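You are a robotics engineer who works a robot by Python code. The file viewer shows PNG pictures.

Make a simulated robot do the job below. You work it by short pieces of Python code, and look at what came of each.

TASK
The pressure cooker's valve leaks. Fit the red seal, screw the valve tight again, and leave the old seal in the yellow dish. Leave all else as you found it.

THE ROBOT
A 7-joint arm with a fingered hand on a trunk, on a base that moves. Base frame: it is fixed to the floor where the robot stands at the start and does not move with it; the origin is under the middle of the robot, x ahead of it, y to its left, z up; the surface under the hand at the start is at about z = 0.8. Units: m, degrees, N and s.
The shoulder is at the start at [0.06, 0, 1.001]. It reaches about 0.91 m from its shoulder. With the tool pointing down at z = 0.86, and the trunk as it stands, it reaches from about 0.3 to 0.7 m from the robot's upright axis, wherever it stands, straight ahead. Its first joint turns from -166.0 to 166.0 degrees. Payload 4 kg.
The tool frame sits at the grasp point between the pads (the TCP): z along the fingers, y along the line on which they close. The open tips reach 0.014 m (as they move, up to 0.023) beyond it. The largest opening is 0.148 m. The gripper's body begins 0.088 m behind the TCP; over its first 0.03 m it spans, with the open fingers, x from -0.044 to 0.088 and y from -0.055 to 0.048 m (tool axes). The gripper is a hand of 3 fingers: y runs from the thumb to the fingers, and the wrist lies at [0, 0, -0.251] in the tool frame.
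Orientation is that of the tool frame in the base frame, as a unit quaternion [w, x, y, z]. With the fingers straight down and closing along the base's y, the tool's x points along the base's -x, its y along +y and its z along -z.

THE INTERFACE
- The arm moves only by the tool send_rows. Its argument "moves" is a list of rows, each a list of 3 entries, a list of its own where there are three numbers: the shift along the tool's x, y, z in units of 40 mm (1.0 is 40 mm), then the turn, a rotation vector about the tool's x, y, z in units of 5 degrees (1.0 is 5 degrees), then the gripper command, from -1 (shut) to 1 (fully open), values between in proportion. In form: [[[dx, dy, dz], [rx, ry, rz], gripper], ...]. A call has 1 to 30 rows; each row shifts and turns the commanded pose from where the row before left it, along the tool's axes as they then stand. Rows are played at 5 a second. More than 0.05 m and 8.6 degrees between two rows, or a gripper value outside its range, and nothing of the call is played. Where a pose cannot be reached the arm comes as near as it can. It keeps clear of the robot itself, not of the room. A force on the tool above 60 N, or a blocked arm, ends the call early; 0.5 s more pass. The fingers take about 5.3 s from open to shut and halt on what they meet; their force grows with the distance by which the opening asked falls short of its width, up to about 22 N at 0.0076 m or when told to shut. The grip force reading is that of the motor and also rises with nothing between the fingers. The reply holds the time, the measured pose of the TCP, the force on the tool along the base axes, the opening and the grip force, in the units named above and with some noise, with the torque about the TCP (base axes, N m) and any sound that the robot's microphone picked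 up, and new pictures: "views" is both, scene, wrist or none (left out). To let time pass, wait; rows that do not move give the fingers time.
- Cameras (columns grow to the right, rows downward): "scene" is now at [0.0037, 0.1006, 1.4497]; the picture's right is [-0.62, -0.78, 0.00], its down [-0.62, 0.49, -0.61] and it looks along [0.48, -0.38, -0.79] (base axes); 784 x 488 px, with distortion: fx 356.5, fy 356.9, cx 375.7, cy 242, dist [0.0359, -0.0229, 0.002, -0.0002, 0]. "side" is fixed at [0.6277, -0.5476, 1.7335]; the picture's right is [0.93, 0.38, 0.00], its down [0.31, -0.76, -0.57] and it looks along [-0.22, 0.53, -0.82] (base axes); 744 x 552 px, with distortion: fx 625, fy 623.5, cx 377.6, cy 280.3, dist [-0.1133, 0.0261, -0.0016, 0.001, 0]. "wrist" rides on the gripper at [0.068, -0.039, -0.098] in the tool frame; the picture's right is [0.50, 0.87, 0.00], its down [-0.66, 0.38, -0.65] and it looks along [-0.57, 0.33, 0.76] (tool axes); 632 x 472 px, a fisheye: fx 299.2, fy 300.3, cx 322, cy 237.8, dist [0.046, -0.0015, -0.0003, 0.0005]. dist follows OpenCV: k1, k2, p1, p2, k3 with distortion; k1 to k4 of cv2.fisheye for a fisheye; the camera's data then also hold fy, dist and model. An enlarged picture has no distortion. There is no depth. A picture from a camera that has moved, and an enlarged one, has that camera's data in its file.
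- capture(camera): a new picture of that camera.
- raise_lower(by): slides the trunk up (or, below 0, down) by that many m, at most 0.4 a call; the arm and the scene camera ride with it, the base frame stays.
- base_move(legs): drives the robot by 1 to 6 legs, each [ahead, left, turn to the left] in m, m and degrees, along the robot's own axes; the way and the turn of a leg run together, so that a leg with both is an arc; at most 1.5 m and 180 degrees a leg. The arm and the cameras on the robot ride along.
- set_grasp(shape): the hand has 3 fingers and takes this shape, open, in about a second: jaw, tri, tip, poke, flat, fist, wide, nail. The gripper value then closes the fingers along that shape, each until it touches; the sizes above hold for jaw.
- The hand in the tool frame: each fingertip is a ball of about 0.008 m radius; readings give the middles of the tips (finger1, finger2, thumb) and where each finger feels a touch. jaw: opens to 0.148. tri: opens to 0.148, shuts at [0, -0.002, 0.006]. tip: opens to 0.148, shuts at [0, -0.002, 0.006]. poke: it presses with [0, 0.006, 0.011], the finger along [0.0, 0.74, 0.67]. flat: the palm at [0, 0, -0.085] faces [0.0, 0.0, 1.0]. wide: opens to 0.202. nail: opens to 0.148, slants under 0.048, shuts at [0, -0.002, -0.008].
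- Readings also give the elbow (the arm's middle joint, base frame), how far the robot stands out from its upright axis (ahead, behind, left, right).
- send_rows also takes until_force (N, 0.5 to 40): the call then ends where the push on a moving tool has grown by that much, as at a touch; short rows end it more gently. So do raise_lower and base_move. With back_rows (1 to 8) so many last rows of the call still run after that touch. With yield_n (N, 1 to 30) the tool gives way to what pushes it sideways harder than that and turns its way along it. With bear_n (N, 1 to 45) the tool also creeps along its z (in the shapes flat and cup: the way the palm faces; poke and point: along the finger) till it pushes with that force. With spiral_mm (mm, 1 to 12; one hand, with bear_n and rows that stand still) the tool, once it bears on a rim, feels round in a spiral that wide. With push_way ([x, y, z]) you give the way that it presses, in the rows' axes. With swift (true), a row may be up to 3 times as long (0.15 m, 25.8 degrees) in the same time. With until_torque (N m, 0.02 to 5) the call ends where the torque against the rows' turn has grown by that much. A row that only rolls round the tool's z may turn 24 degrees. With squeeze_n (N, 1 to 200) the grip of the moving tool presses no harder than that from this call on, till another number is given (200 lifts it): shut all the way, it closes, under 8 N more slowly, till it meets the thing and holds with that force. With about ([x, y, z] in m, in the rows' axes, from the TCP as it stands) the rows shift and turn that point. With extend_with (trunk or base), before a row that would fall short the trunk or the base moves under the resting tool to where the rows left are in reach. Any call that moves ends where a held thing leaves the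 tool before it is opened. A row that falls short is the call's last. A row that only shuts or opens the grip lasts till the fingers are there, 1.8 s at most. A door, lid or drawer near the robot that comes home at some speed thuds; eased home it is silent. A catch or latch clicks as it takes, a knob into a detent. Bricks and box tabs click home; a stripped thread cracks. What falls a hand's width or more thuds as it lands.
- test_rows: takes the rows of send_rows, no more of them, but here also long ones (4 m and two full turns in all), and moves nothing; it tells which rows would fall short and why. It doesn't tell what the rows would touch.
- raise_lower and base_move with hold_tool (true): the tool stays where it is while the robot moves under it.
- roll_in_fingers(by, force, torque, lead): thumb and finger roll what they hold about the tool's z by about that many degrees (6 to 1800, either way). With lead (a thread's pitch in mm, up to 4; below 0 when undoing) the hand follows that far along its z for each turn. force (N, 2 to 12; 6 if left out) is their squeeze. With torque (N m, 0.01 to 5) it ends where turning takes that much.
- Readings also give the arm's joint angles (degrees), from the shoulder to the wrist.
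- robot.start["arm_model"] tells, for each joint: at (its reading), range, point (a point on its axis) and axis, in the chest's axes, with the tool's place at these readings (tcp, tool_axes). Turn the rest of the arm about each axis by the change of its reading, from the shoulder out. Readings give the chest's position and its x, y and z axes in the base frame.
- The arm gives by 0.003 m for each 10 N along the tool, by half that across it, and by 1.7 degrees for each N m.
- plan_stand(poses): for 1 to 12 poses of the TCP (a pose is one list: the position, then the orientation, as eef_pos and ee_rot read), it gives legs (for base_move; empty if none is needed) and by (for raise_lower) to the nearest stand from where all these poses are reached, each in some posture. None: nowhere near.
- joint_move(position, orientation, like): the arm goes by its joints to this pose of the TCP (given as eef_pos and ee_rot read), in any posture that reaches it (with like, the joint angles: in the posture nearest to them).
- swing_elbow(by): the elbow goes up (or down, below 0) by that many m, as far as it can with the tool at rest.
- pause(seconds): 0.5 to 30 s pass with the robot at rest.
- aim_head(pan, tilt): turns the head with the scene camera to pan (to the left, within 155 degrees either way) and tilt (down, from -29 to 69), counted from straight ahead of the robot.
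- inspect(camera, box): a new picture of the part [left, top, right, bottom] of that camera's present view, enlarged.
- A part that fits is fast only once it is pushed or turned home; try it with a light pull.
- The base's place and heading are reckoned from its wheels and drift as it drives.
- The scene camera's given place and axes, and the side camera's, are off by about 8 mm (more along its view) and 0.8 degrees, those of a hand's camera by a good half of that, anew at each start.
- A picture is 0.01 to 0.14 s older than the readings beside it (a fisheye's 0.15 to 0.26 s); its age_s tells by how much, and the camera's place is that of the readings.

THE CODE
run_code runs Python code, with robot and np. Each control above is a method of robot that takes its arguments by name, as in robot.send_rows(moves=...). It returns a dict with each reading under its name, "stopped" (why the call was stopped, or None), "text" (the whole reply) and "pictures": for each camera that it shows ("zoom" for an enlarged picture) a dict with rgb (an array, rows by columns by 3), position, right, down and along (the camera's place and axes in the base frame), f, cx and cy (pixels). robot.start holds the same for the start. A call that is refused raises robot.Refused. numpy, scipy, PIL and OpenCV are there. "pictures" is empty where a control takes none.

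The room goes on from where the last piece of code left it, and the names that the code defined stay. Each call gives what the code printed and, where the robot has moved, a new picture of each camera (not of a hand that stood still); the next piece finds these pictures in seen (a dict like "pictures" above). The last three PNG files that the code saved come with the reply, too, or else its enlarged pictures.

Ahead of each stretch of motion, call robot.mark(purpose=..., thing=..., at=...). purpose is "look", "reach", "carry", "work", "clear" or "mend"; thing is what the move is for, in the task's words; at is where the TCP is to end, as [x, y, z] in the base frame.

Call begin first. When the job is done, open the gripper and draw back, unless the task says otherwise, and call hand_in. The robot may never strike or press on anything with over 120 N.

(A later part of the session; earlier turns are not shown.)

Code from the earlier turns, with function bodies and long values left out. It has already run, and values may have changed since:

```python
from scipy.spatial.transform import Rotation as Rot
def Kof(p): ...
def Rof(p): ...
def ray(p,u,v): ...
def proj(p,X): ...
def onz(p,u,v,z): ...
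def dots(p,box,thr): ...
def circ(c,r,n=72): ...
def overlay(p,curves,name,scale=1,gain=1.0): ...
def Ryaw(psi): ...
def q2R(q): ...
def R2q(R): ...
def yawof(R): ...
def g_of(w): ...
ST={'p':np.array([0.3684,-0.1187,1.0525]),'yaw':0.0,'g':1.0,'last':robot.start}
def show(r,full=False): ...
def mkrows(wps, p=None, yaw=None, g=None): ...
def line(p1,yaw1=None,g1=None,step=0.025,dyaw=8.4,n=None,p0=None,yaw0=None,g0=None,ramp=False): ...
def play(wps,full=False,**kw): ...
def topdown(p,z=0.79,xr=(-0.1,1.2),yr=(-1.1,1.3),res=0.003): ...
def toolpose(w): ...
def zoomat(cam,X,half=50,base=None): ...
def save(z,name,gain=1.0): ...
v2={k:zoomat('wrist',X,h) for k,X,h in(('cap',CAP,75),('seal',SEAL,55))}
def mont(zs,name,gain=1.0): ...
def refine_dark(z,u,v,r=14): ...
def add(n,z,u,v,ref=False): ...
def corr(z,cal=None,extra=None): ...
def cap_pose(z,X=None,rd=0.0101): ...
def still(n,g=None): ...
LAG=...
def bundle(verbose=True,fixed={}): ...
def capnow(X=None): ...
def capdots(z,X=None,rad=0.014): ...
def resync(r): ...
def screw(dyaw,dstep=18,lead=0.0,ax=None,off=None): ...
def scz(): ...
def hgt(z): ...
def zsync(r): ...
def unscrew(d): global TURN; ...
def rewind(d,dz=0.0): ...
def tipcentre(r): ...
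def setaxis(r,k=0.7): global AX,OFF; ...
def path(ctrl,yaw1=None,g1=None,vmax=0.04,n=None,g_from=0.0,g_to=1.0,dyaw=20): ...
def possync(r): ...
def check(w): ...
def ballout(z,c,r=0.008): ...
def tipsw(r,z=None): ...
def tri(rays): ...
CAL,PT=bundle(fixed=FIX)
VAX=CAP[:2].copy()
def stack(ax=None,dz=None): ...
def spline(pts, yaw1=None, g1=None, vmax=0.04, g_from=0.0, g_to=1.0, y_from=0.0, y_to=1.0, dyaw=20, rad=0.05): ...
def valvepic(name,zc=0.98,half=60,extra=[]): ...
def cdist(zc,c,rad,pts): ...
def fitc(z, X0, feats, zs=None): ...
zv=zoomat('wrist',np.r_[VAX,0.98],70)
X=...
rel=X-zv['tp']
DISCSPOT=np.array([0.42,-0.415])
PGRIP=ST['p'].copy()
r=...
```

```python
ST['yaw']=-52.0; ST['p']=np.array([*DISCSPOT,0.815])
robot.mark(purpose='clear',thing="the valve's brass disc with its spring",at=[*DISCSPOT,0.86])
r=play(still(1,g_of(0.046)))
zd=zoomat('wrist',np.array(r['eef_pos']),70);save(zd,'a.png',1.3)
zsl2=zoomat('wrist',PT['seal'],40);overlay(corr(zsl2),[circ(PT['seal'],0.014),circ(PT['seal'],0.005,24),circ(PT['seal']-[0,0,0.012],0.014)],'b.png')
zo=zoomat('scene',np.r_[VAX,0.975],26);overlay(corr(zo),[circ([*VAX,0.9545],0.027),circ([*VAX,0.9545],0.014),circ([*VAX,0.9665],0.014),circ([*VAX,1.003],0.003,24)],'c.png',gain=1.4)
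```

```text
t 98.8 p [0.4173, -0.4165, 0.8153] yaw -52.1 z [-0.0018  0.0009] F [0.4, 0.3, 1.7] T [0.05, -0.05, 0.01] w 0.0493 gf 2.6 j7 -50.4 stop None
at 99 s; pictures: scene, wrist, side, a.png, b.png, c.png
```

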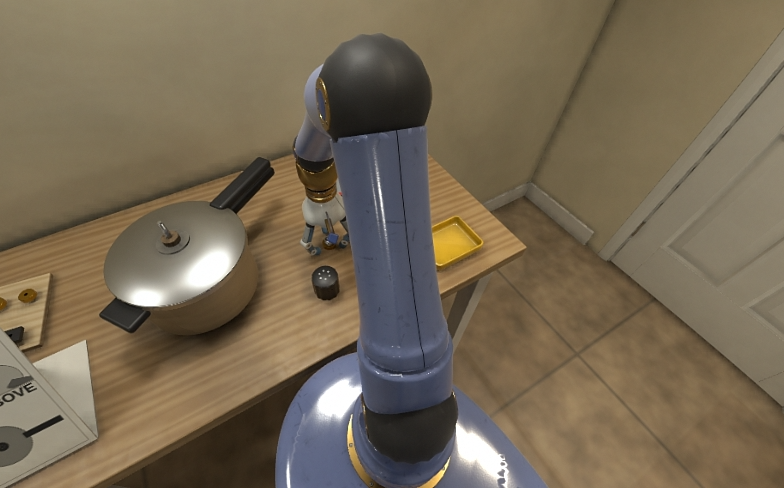

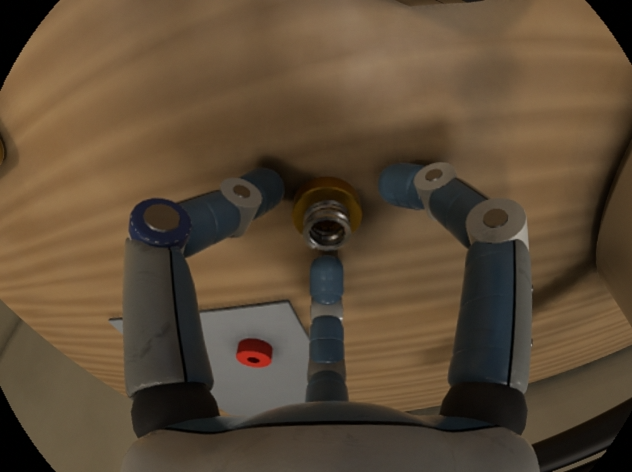

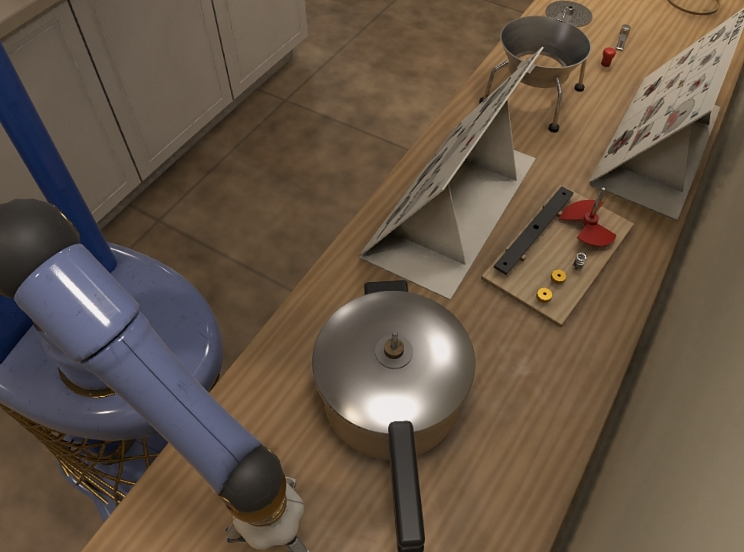

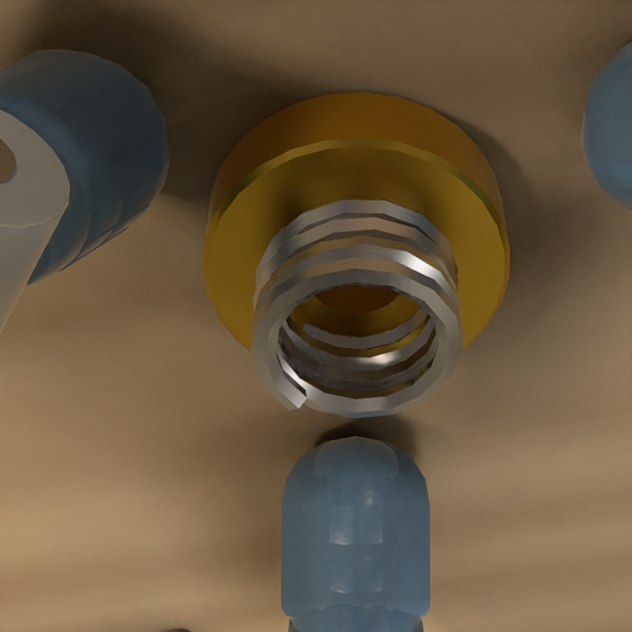

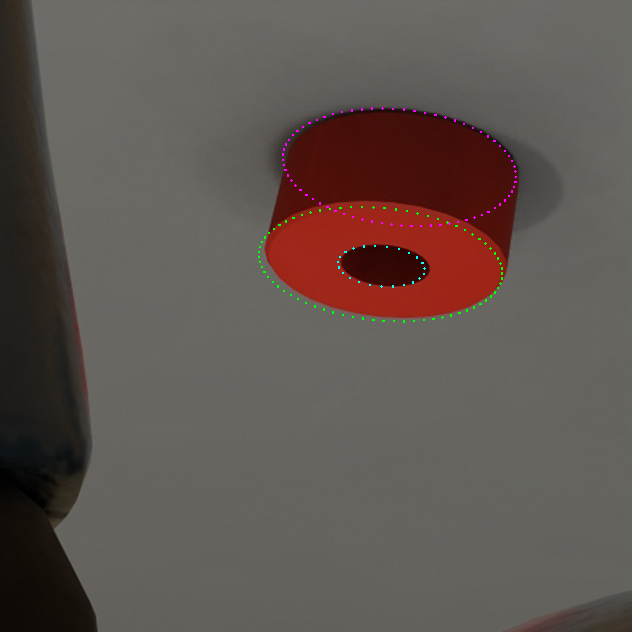

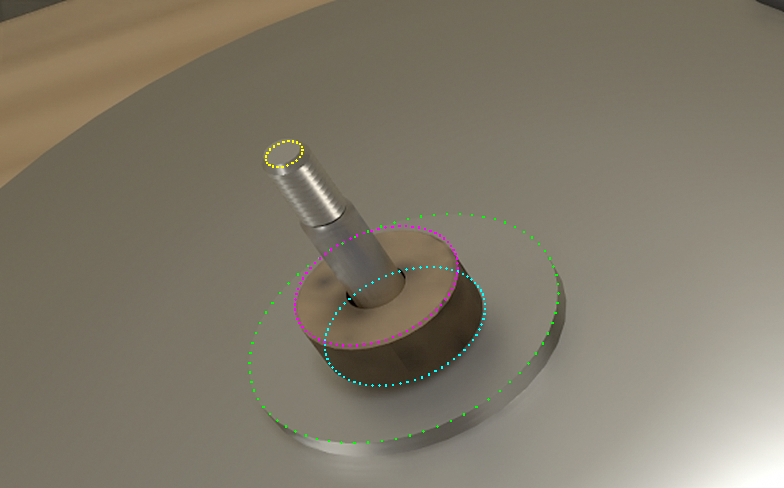

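```python
DISC=fitc(zd,[*DISCSPOT,0.81],[(-0.0005,0.016,[(204,262),(510,262),(358,139)]),(-0.0095,0.016,[(360,92)])],zs=0.001)
print(zd['tp'],ST['p'])
robot.mark(purpose='reach',thing="the old seal",at=[0.484,-0.150,0.969])
V=PGRIP[:2]-[0.0,0.0004]
w=spline([[*ST['p'][:2],0.99],[*V,1.06],[*V,0.982]],g1=g_of(0.042),g_from=0.3,g_to=0.8,rad=[0.09,0.04])
check(w)
r=play(w+[w[-1]]*2)
zv=zoomat('wrist',np.r_[VAX,0.98],70);save(zv,'a.png',1.3)
```

```text
fit [ 0.4176 -0.4153  0.8087] rel [-0.     -0.0003 -0.0055] intool [-0.0002 -0.0002  0.0055] res [-0.6 -0.6 -0.4  0.5 -1.3]
[ 0.4176 -0.415   0.8142] [ 0.42  -0.415  0.815]
every row is in reach
n 15 [(0.272, 0.828), (0.272, 0.857), (0.272, 0.894), (0.269, 0.932), (0.255, 0.967), (0.229, 0.993), (0.195, 1.01), (0.158, 1.019), (0.121, 1.029), (0.085, 1.038), (0.048, 1.047), (0.011, 1.049), (0.002, 1.016), (0.002, 0.991), (0.002, 0.982)]
t 102.5 p [0.4835, -0.1522, 0.9827] yaw -52.1 z [-0.0027 -0.0009] F [0.4, -0.3, 0.0] T [-0.02, -0.03, 0.03] w 0.042 gf 0.0 j7 -15.2 stop None
at 102 s; pictures: scene, wrist, side, a.png
```

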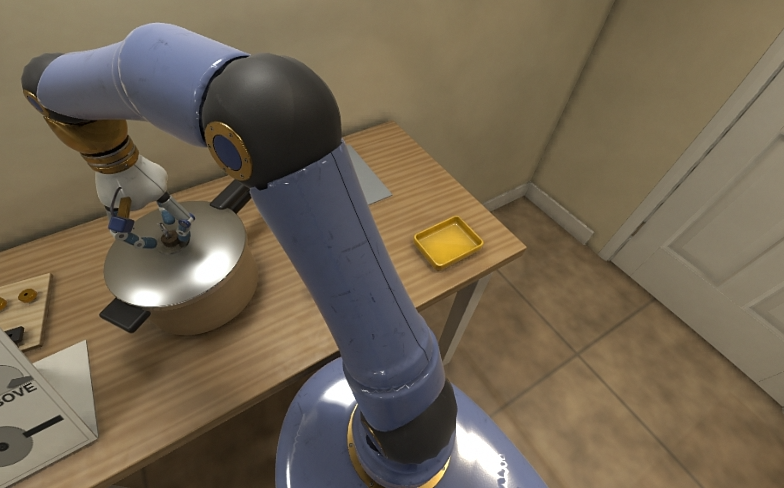

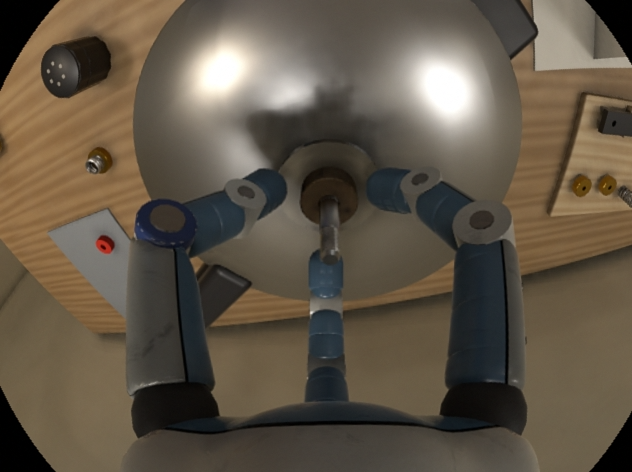

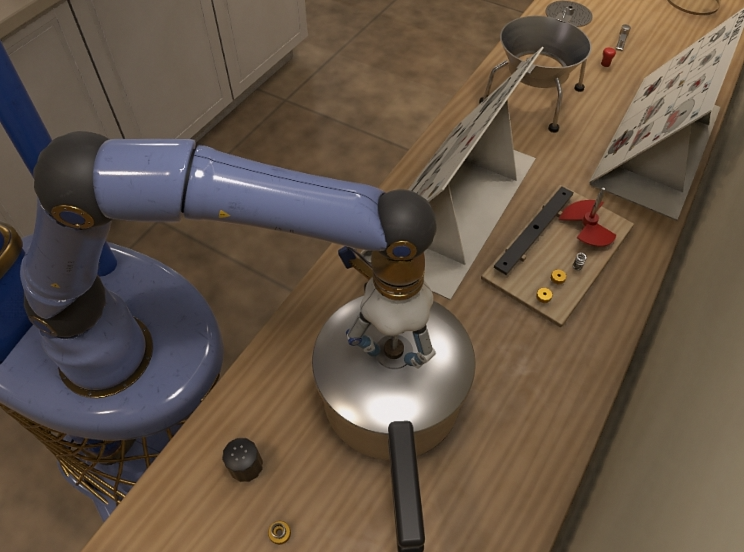

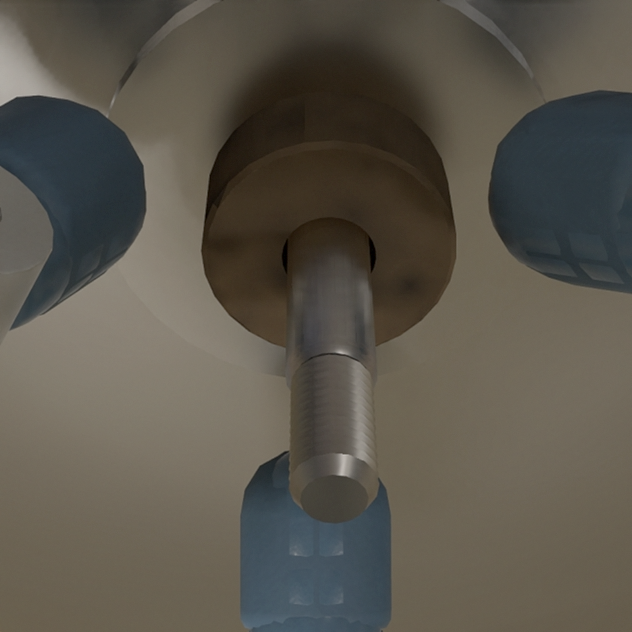

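```python
X=fitc(zv,[*VAX,0.9665],[(0.0365,0,[(334,499)]),(-0.0005,0.014,[(202,245),(456,243),(330,141),(240,323),(420,320)])])
rel=X-zv['tp']
tgt=ST['p']+[rel[0],rel[1],0]
w=line([*tgt[:2],0.977],g1=g_of(0.037),n=2)+line([*tgt[:2],0.963],p0=[*tgt[:2],0.977],g0=g_of(0.037),step=0.0015)
r=play(w,until_force=2.5)
ST['yaw']=-52.0;ST['p'][:2]=tgt[:2]
zv=zoomat('wrist',np.r_[VAX,0.975],70);save(zv,'a.png',1.3)
if r['stopped'] and r['eef_pos'][2]<0.9715:
    r=play(still(4,-1),squeeze_n=9,full=True)
    zv2=zoomat('wrist',np.r_[VAX,0.975],70);save(zv2,'b.png',1.3)
    save(zoomat('scene',np.r_[VAX,0.975],30),'c.png',1.4)
```

```text
fit [ 0.4836 -0.1517  0.9682] rel [-0.0014  0.0014 -0.0136] intool [ 0.0019 -0.0002  0.0136] res [ 0.8 -3.8 -2.  -1.5  0.2 -3.8 -2.8]
t 104.7 p [0.481, -0.1499, 0.9695] yaw -52.1 z [-0.0018  0.0009] F [-0.3, -0.3, 0.4] T [0.02, 0.0, 0.0] w 0.0379 gf 0.1 j7 -14.7 stop stopped in row 9: the force on the tool changed by as much as was asked; the commanded pose now lies on the row's line, as far along as the tool got
time_s: 106.7
eef_pos: [0.4811, -0.15, 0.9694]
ee_rot: [-0.001, 0.439, 0.898, 0.0]
contact_force: [0.7, -0.8, 0.0]
mean force: [0.31, -0.18, 1.09]
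ft_torque: [-0.01, 0.03, 0.01]
gripper_width: 0.0243
grip_force: 8.8
shape: jaw
fingertips: [[0.0146, 0.0091, 0.0055], [-0.0178, 0.0102, 0.0055], [0.0001, -0.0189, 0.0049]]
touch: [[0.0096, 0.0056, 0.0049], [-0.0132, 0.0071, 0.0052], [0.0002, -0.0134, 0.0051]]
joint angles: [-0.6, 23.8, 21.3, 87.1, -9.0, 70.7, -14.6]
elbow: [0.1888, -0.2698, 1.2925]
joints allow a turn about the tool's z of: [200.0, -190.0]
trunk travel left (down, up): [-0.435, 0.155]
robot x, y, heading: [-0.0441, -0.282, -0.1]
stands out: [0.582, 0.332, 0.326, 0.322]
chest position: [-0.0398, -0.2837, 1.0006]
chest axes: [[1.0, -0.0006, -0.0001], [0.0006, 1.0, 0.0], [0.0001, 0.0, 1.0]]
head pan, tilt: [-38.4, 52.3]
at 107 s; pictures: scene, wrist, side, a.png, b.png, c.png
```

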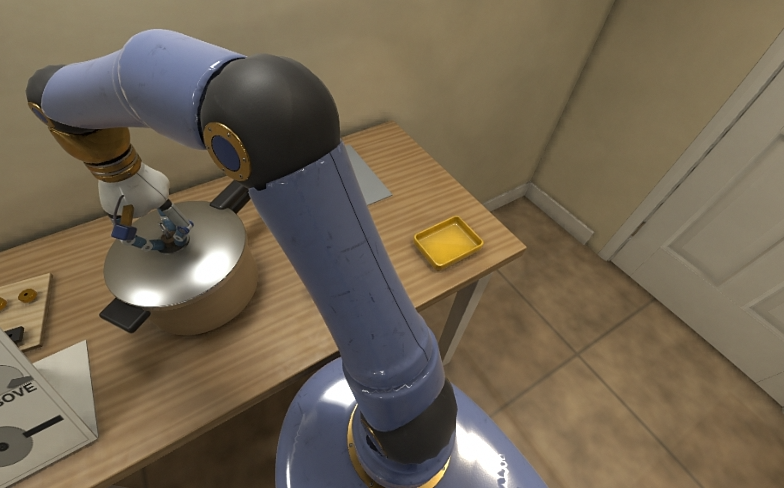

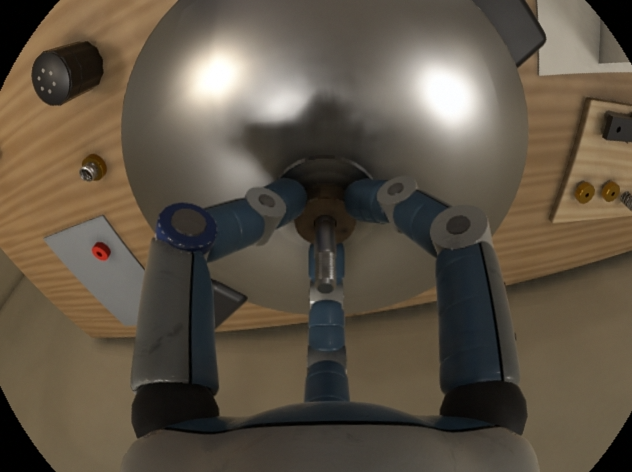

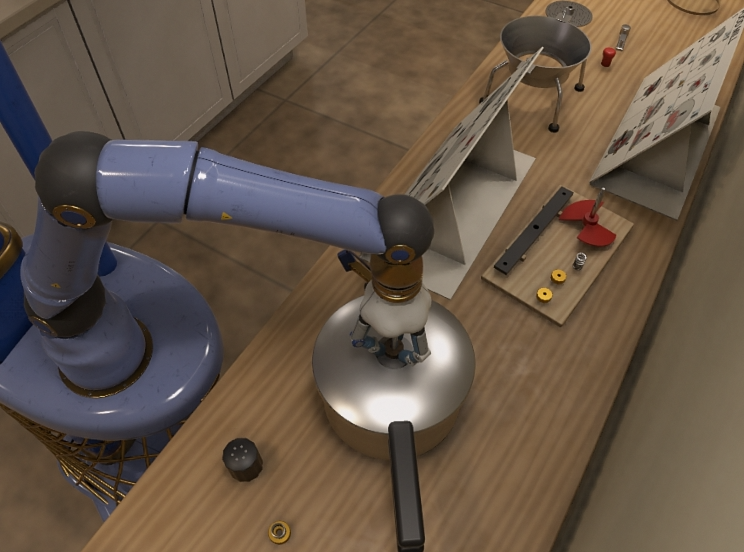

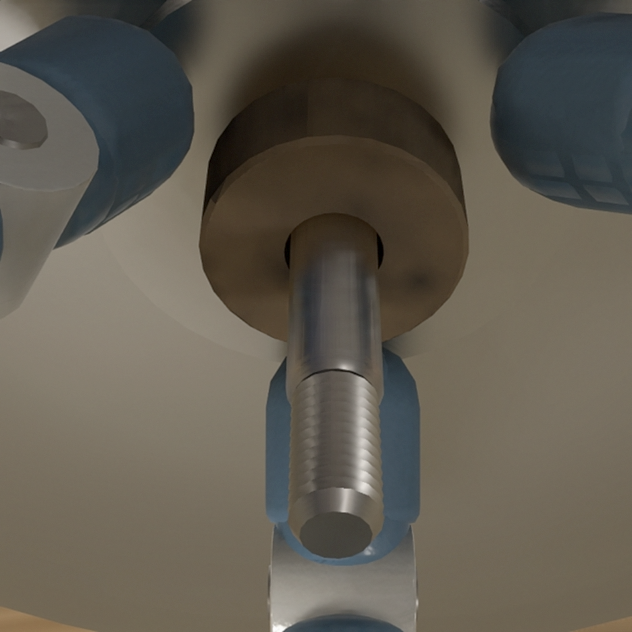

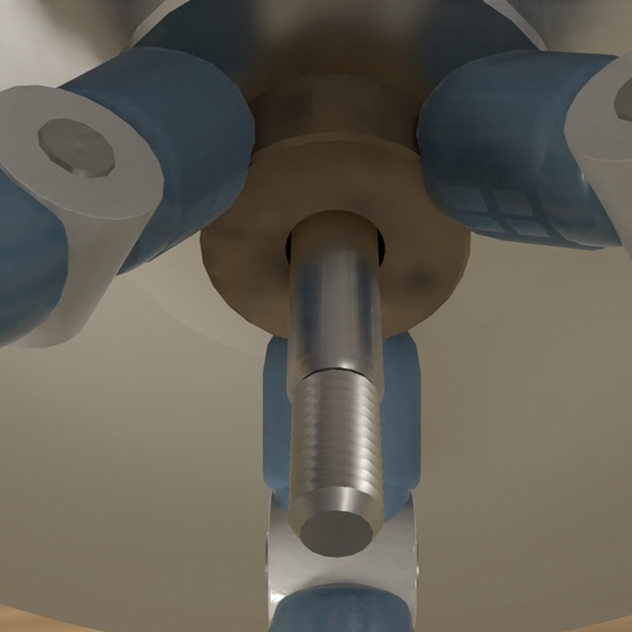

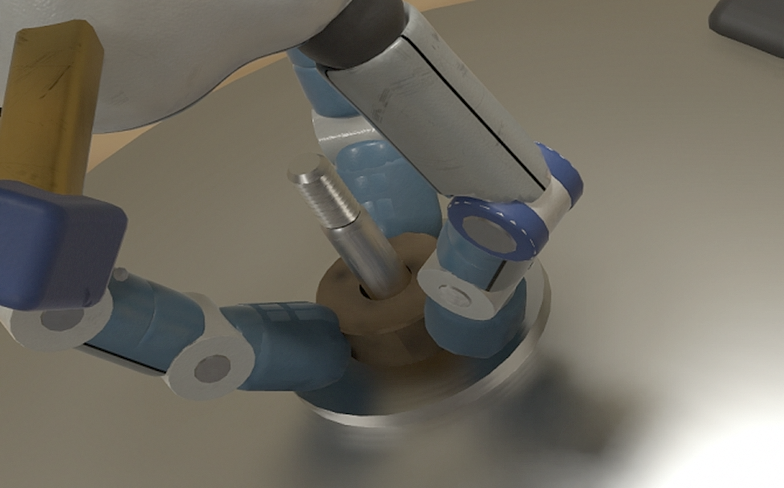

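```python
sc=dict(seen['scene']);sc['cam']='scene';sc=corr(sc);zd_=corr(v2['dish'])
cs=[tri([ray(sc,*a),ray(zd_,*b)]) for a,b in(((412.5,236),(458,234)),((458,215),(441,397)),((484.5,242),(205,368)),((439,268),(185,197)))]
print(cs);DISH=np.mean([c[0] for c in cs],0);print(DISH)
robot.mark(purpose='carry',thing="the old seal, to the yellow dish",at=[float(DISH[0]),float(DISH[1]),0.818])
PG2=ST['p'].copy()
r=play(line(ST['p']+[0,0,0.056],step=0.005),until_force=6,full=True)
zref_seal={c:zoomat(c,np.r_[VAX,0.995],h) for c,h in(('scene',32),('side',35),('wrist',70))}
for c,n in(('scene','a.png'),('side','b.png'),('wrist','c.png')): save(zref_seal[c],n,1.4)
```

```text
[(array([ 0.2991, -0.5624,  0.8288]), [np.float64(0.0030245393221150795), np.float64(0.003024539322115138)]), (array([ 0.2784, -0.6864,  0.8304]), [np.float64(0.004463805499975604), np.float64(0.00446380549997566)]), (array([ 0.1848, -0.6695,  0.8329]), [np.float64(0.0065191201213219635), np.float64(0.006519120121321867)]), (array([ 0.2015, -0.5486,  0.8281]), [np.float64(0.0033177156093682626), np.float64(0.003317715609368212)])]
[ 0.241  -0.6167  0.8301]
time_s: 109.6
eef_pos: [0.4811, -0.1498, 1.0276]
ee_rot: [-0.001, 0.439, 0.898, 0.0]
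contact_force: [-0.6, 0.5, 0.4]
ft_torque: [-0.01, 0.03, 0.01]
gripper_width: 0.0237
grip_force: 9.6
shape: jaw
fingertips: [[0.0146, 0.0091, 0.0055], [-0.0176, 0.0102, 0.0048], [0.0001, -0.0189, 0.0049]]
touch: [[0.011, 0.006, 0.0051], [-0.0123, 0.0083, 0.0047], [0.0005, -0.0138, 0.0048]]
joint angles: [-0.8, 22.2, 21.5, 79.3, -8.1, 80.0, -15.6]
elbow: [0.1785, -0.267, 1.2983]
joints allow a turn about the tool's z of: [200.0, -190.0]
trunk travel left (down, up): [-0.435, 0.155]
robot x, y, heading: [-0.0441, -0.282, -0.1]
stands out: [0.582, 0.332, 0.326, 0.322]
chest position: [-0.0399, -0.2836, 1.0006]
chest axes: [[1.0, -0.0005, -0.0001], [0.0005, 1.0, -0.0001], [0.0001, 0.0001, 1.0]]
head pan, tilt: [-38.4, 52.3]
at 110 s; pictures: scene, wrist, side, a.png, b.png, c.png
```

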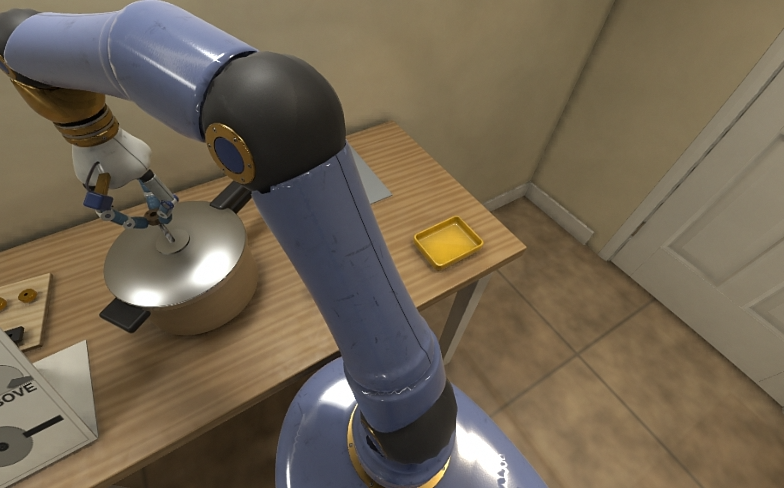

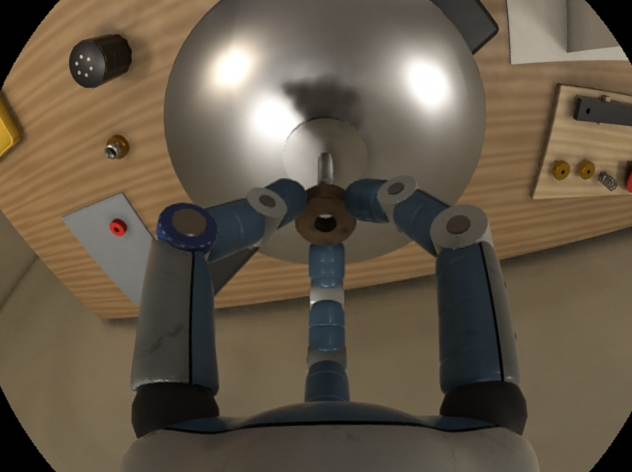

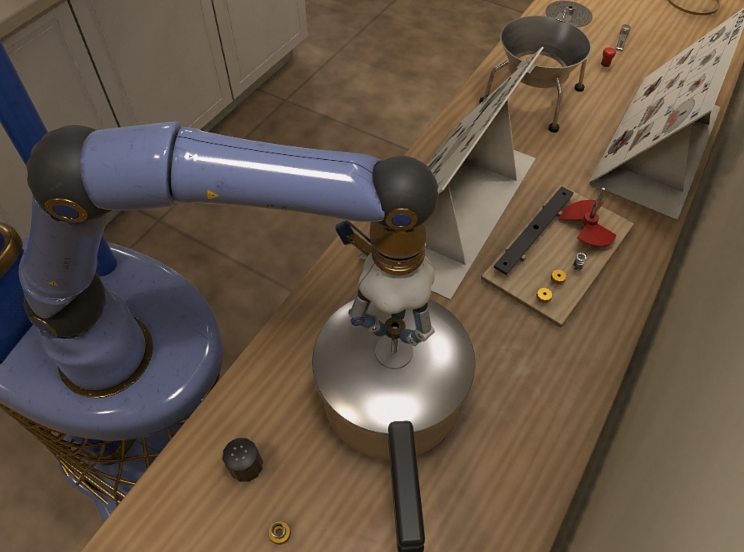

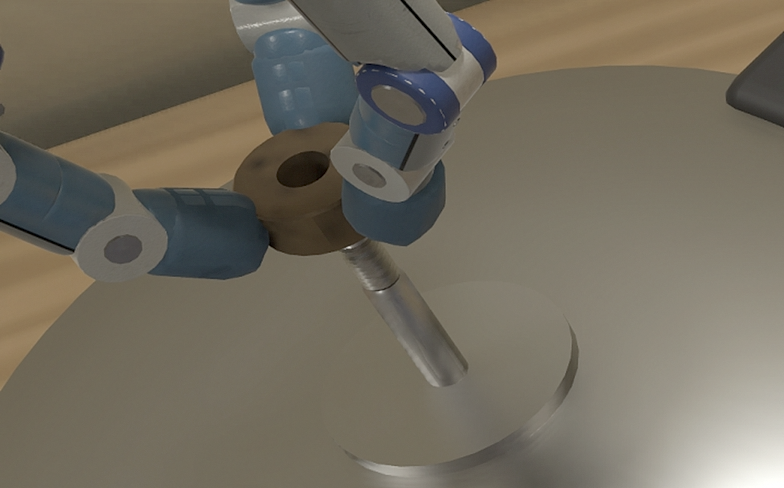

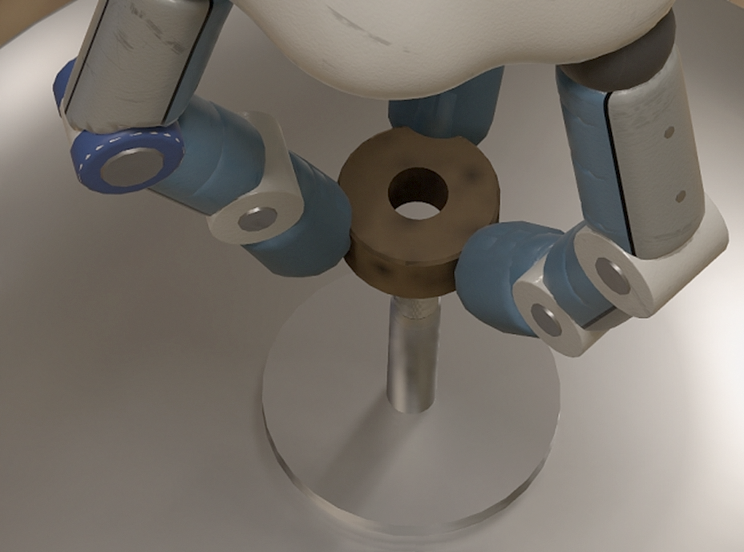

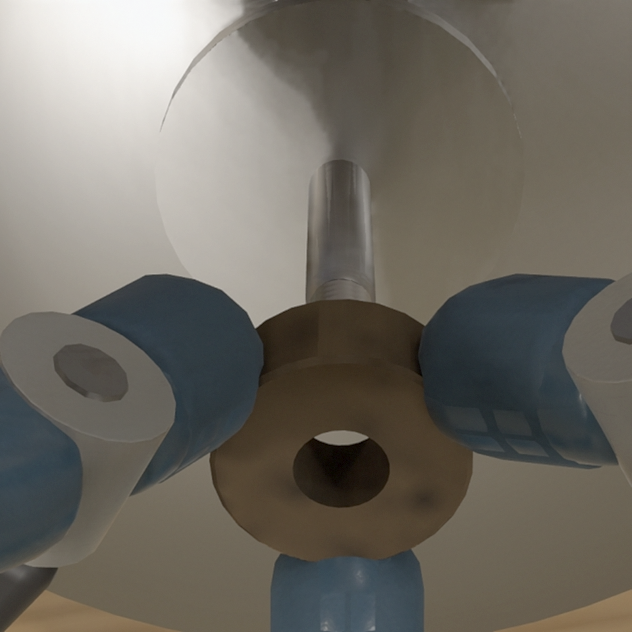

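```python
zw_=corr(zref_seal['wrist']);tp,tR=zref_seal['wrist']['tp'],zref_seal['wrist']['tR']
o,d=ray(zw_,90,372);o=tR.T@(o-tp);d=tR.T@d;print('distal joint',o+d*(0.0088-o[0])/d[0])
o,d=ray(zw_,0,345);o=tR.T@(o-tp);d=tR.T@d;print('its outer edge',o+d*(0.0088-o[0])/d[0])
zs_=corr(zref_seal['side'])
for uv in((257,217),(131,165)):
    o,d=ray(zs_,*uv);o=tR.T@(o-tp);d=tR.T@d;print('side',o+d*(-0.009-o[0])/d[0])
zdish=zoomat('scene',DISH-[0,0,.015],48)
def rect(c,a,b,z,ang=-8):
    t=np.linspace(-1,1,30);P=np.vstack([np.c_[t*a,0*t+b],np.c_[t*a,0*t-b],np.c_[0*t+a,t*b],np.c_[0*t-a,t*b]]);M=Rot.from_euler('z',ang,degrees=True).as_matrix()[:2,:2]
    return np.c_[P@M.T+c[:2],np.full(len(P),z)]
cur=[rect(DISH,0.049,0.064,0.826),rect(DISH,0.049,0.064,0.80)]
overlay(corr(zdish),cur,'a.png');overlay(corr(v2['dish'],extra=-LAG[1]*0.18),cur,'b.png')
```

```text
distal joint [ 0.0088 -0.0304 -0.0151]
its outer edge [ 0.0088 -0.0379 -0.0168]
side [-0.009  -0.0292 -0.0121]
side [-0.009  -0.05   -0.0371]
at 110 s; pictures: a.png, b.png
```

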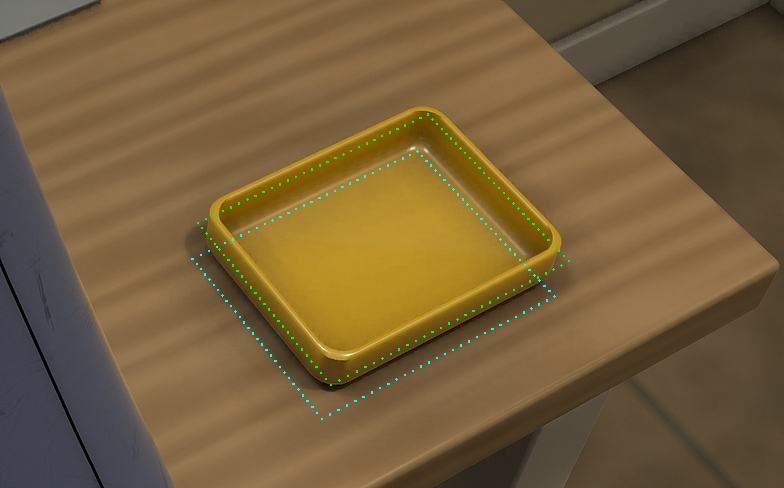

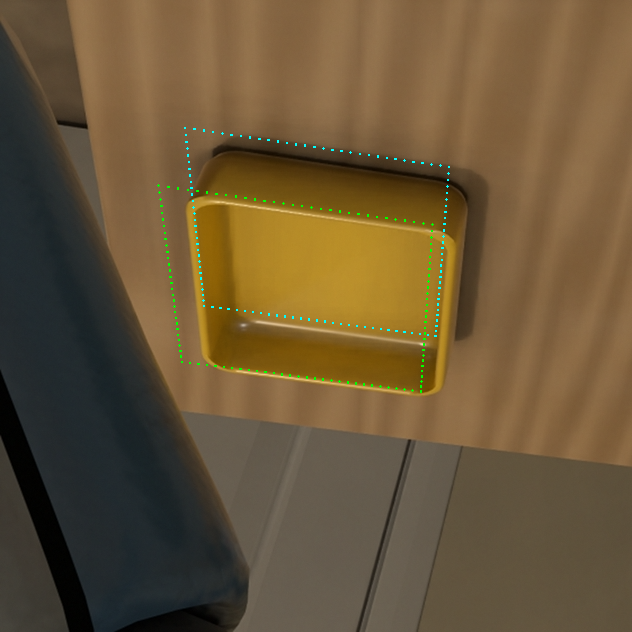

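```python
DISH=np.array([0.2492,-0.6255,0.82])
cur=[rect(DISH,0.0485,0.0625,0.8205),rect(DISH,0.0485,0.0625,0.80)]
overlay(corr(zdish),cur,'a.png');overlay(corr(v2['dish'],extra=-LAG[1]*0.18),cur,'b.png')
```

```text
at 110 s; pictures: a.png, b.png
```

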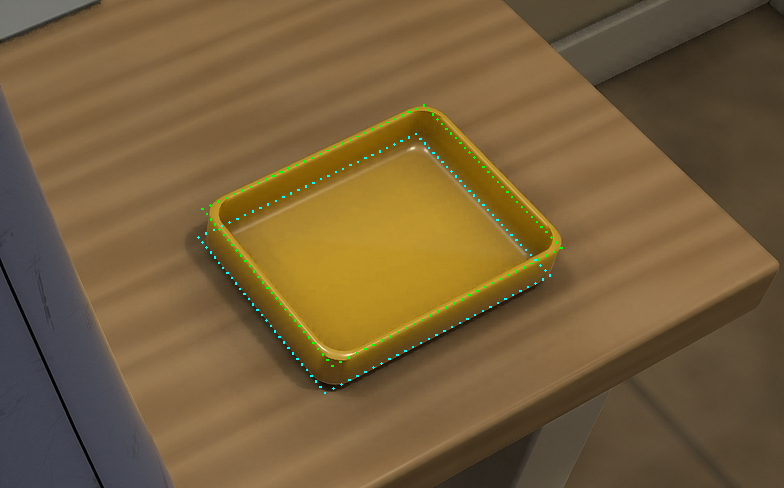

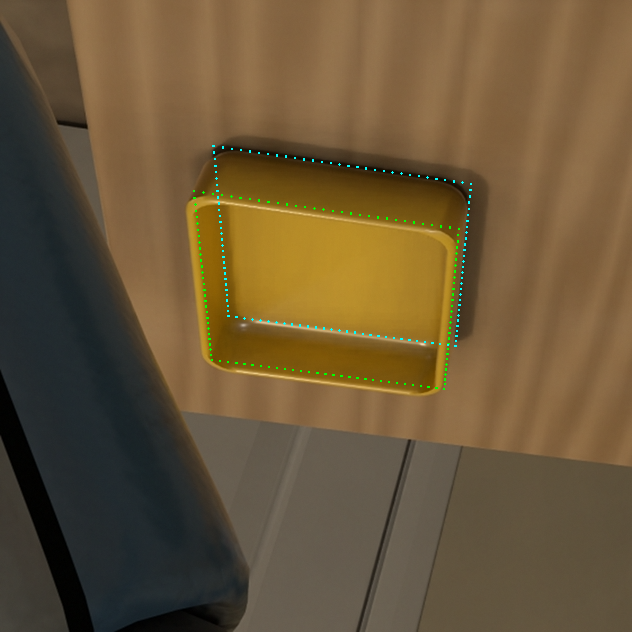

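```python
DISH=np.array([0.248,-0.628,0.822])
robot.mark(purpose='carry',thing="the old seal, to the yellow dish",at=[0.248,-0.628,0.818])
print(ST['p'])
w=spline([ST['p']+[0,0,0.025],[*DISH[:2],0.97],[*DISH[:2],0.832]],rad=[0.025,0.11],vmax=0.045)
check(w);r=play(w)
r=play(line([*DISH[:2],0.810],step=0.002),until_force=2.5,full=True)
```

```text
[ 0.4837 -0.1481  1.0255]
every row is in reach
n 17 [(0.002, 1.04), (0.032, 1.045), (0.075, 1.039), (0.119, 1.032), (0.162, 1.026), (0.205, 1.019), (0.249, 1.013), (0.292, 1.006), (0.336, 1.0), (0.379, 0.993), (0.422, 0.987), (0.465, 0.975), (0.501, 0.951), (0.524, 0.914), (0.532, 0.871), (0.533, 0.843), (0.533, 0.832)]
t 113.3 p [0.2424, -0.6258, 0.834] yaw -52.1 z [-0.0018  0.0009] F [0.3, -0.4, -0.5] T [0.01, 0.0, 0.03] w 0.0239 gf 9.1 j7 -100.2 stop None
time_s: 115.8
eef_pos: [0.2445, -0.6287, 0.8186]
ee_rot: [0.0, 0.439, 0.898, 0.0]
contact_force: [0.4, -0.4, 2.3]
ft_torque: [-0.01, -0.05, -0.02]
gripper_width: 0.0235
grip_force: 8.1
shape: jaw
fingertips: [[0.0159, 0.0078, 0.0045], [-0.0177, 0.0102, 0.0055], [0.0, -0.0193, 0.0058]]
touch: [[0.0113, 0.0046, 0.0046], [-0.0131, 0.0081, 0.0069], [0.0012, -0.0142, 0.0061]]
joint angles: [48.2, 24.8, -10.5, 114.9, 6.7, 40.8, -100.7]
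elbow: [0.1314, -0.4157, 1.2922]
joints allow a turn about the tool's z of: [320.0, -130.0]
trunk travel left (down, up): [-0.435, 0.155]
robot x, y, heading: [-0.0441, -0.282, -0.1]
stands out: [0.345, 0.333, 0.326, 0.401]
chest position: [-0.0399, -0.2837, 1.0006]
chest axes: [[1.0, -0.0006, 0.0], [0.0006, 1.0, 0.0], [0.0, 0.0, 1.0]]
head pan, tilt: [-38.4, 52.3]
stopped in row 10: the force on the tool changed by as much as was asked; the commanded pose now lies on the row's line, as far along as the tool got
at 116 s; pictures: scene, wrist, side
```

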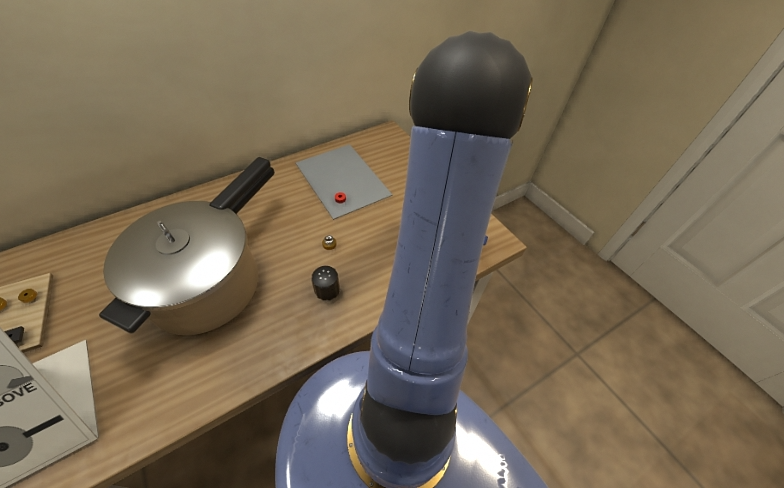

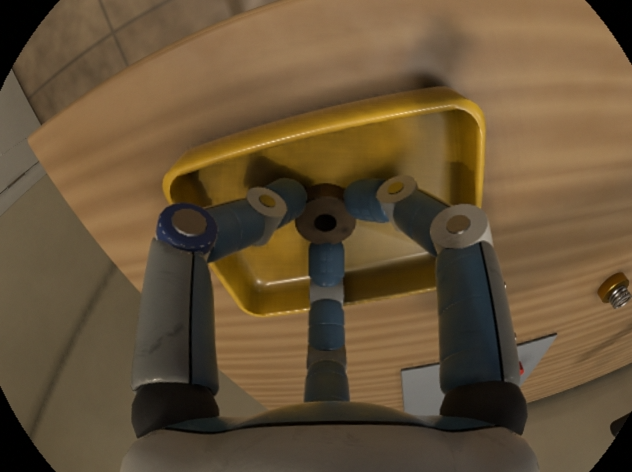

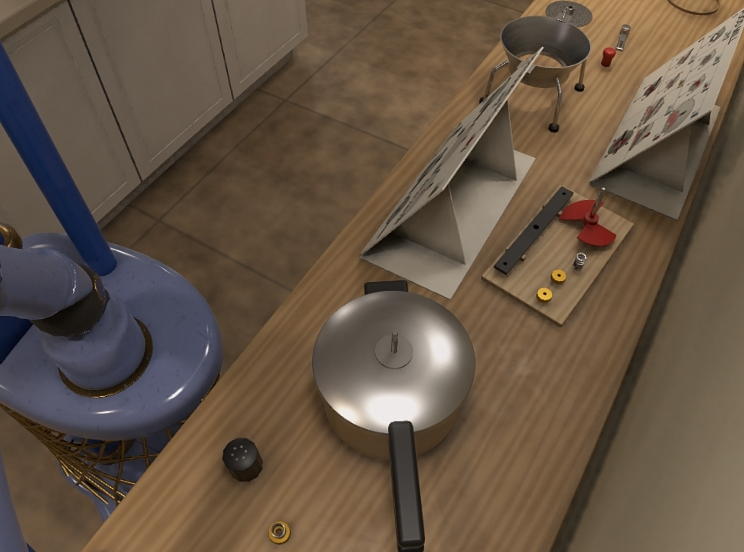

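```python
ST['yaw']=-52.0; ST['p']=np.array([0.2452,-0.6290,0.8182])
robot.mark(purpose='clear',thing="the old seal",at=[0.245,-0.629,0.86])
r=play([(ST['p']+[0,0,0.001],-52.0,g_of(0.036))]*3)
if r['gripper_width']>0.033:
    SEAL=PT['seal'].copy()
    robot.mark(purpose='reach',thing="the red seal",at=[float(SEAL[0]),float(SEAL[1]),0.817])
    w=spline([[*ST['p'][:2],0.895],[*SEAL[:2],0.895],[*SEAL[:2],0.836]],g1=g_of(0.046),g_from=0.25,g_to=0.7,rad=[0.04,0.045])
    check(w);r=play(w+[w[-1]]*2)
    zv=zoomat('wrist',SEAL,60);save(zv,'a.png',1.3)
```

```text
t 117.3 p [0.2452, -0.6283, 0.8205] yaw -52.1 z [-0.0018  0.0009] F [-0.6, 0.3, 0.3] T [0.01, -0.01, -0.01] w 0.0358 gf 0.1 j7 -100.6 stop None
every row is in reach
n 12 [(0.535, 0.833), (0.534, 0.863), (0.518, 0.893), (0.489, 0.895), (0.463, 0.895), (0.438, 0.895), (0.415, 0.895), (0.395, 0.895), (0.379, 0.894), (0.368, 0.871), (0.367, 0.846), (0.367, 0.836)]
t 120.2 p [0.5172, -0.5175, 0.8364] yaw -52.1 z [-0.0018  0.0009] F [0.1, -0.3, 0.0] T [0.02, 0.01, -0.04] w 0.0457 gf 0.0 j7 -64.9 stop None
at 120 s; pictures: scene, wrist, side, a.png
```

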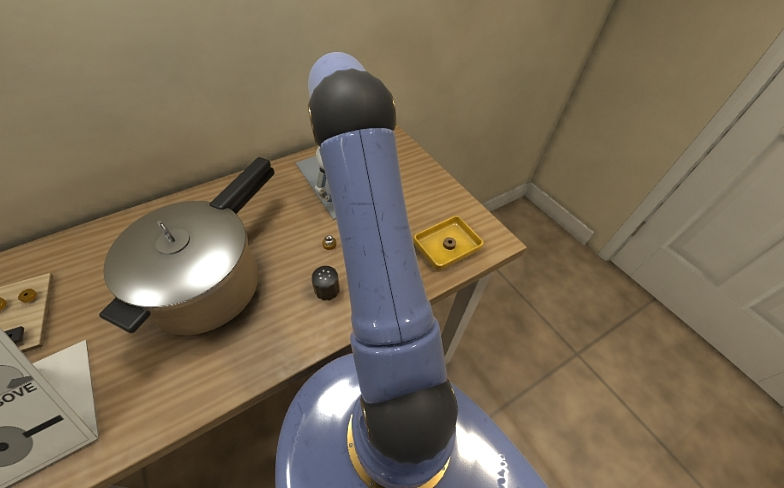

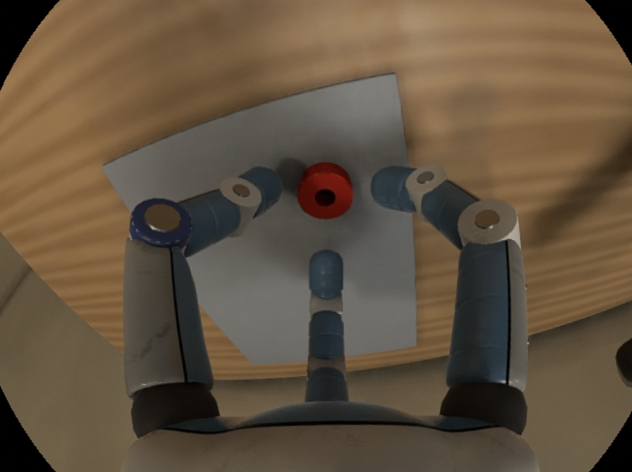

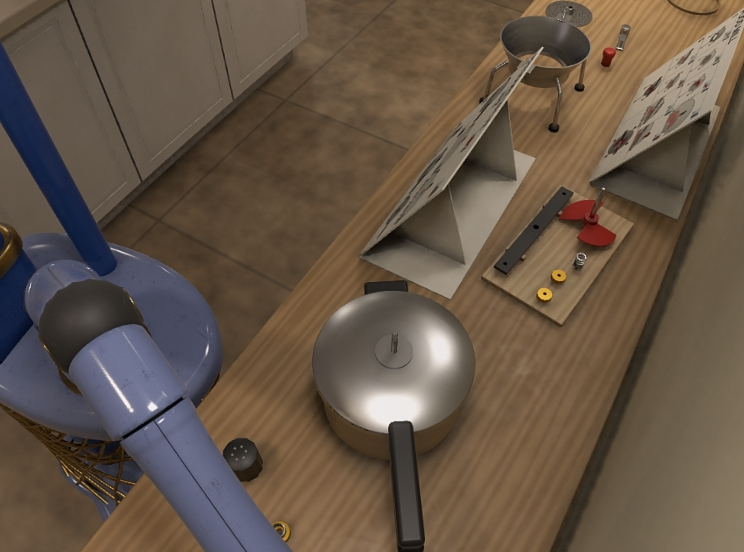

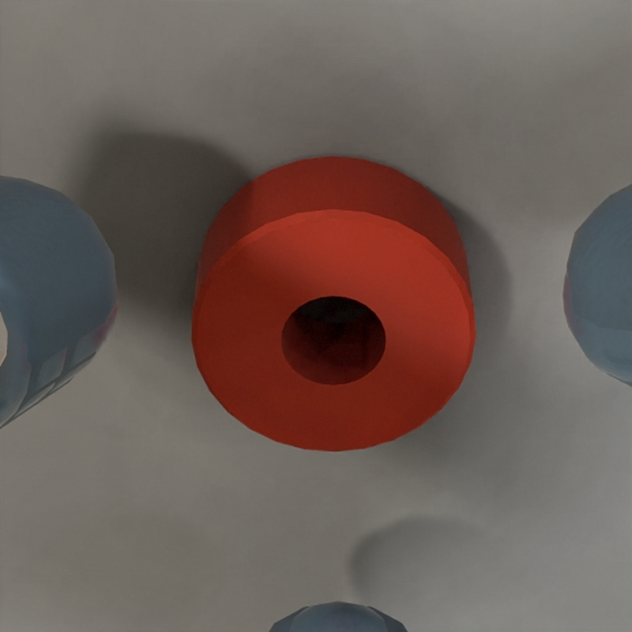

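```python
X=fitc(zv,SEAL,[(-0.0005,0.014,[(192,335),(476,333),(333,209),(333,451)]),(-0.0115,0.014,[(333,156)]),(0,0.0051,[(281,340),(386,340),(333,296),(333,385)])],zs=0.001)
rel=X-zv['tp']
tgt=ST['p']+[rel[0],rel[1],0]
assert np.linalg.norm(rel[:2])<0.005
w=line([*tgt[:2],0.824],g1=g_of(0.039),n=3,ramp=True)+line([*tgt[:2],0.811],p0=[*tgt[:2],0.824],g0=g_of(0.039),step=0.0015)
r=play(w,until_force=2.5)
ST['yaw']=-52.0;ST['p'][:2]=tgt[:2]
if r['stopped'] and r['eef_pos'][2]<0.8205:
    r=play(still(4,-1),squeeze_n=9,full=True)
zv2=zoomat('wrist',SEAL,60);save(zv2,'b.png',1.3)
```

```text
fit [ 0.5169 -0.5175  0.8157] rel [-0.0005 -0.0008 -0.0218] intool [-0.0004 -0.0009  0.0218] res [-0.4 -0.   0.8 -0.6 -0.3  0.8  0.4 -0.   1.2  0.4]
t 122.7 p [0.5177, -0.5164, 0.8192] yaw -52.1 z [-0.0018  0.0009] F [0.6, -0.4, 1.4] T [0.03, -0.02, 0.02] w 0.0387 gf 0.1 j7 -65.1 stop stopped in row 10: the force on the tool changed by as much as was asked; the commanded pose now lies on the row's line, as far along as the tool got
time_s: 124.5
eef_pos: [0.5163, -0.5182, 0.8187]
ee_rot: [-0.001, 0.439, 0.898, 0.0]
contact_force: [0.1, 0.2, 0.4]
mean force: [0.04, 0.25, 0.86]
ft_torque: [-0.05, -0.02, -0.02]
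gripper_width: 0.0231
grip_force: 9.1
shape: jaw
fingertips: [[0.017, 0.0103, 0.006], [-0.0168, 0.0089, 0.0045], [-0.0002, -0.0164, 0.0051]]
touch: [[0.0126, 0.0082, 0.0063], [-0.0111, 0.0081, 0.0045], [0.0009, -0.0118, 0.0049]]
joint angles: [23.0, 43.7, -3.7, 80.0, 3.0, 56.4, -65.1]
elbow: [0.2588, -0.3852, 1.2163]
joints allow a turn about the tool's z of: [270.0, -140.0]
trunk travel left (down, up): [-0.435, 0.155]
robot x, y, heading: [-0.0441, -0.282, -0.1]
stands out: [0.616, 0.332, 0.326, 0.322]
chest position: [-0.0398, -0.2837, 1.0006]
chest axes: [[1.0, -0.0006, -0.0001], [0.0006, 1.0, 0.0], [0.0001, 0.0, 1.0]]
head pan, tilt: [-38.4, 52.3]
at 124 s; pictures: scene, wrist, side, b.png
```

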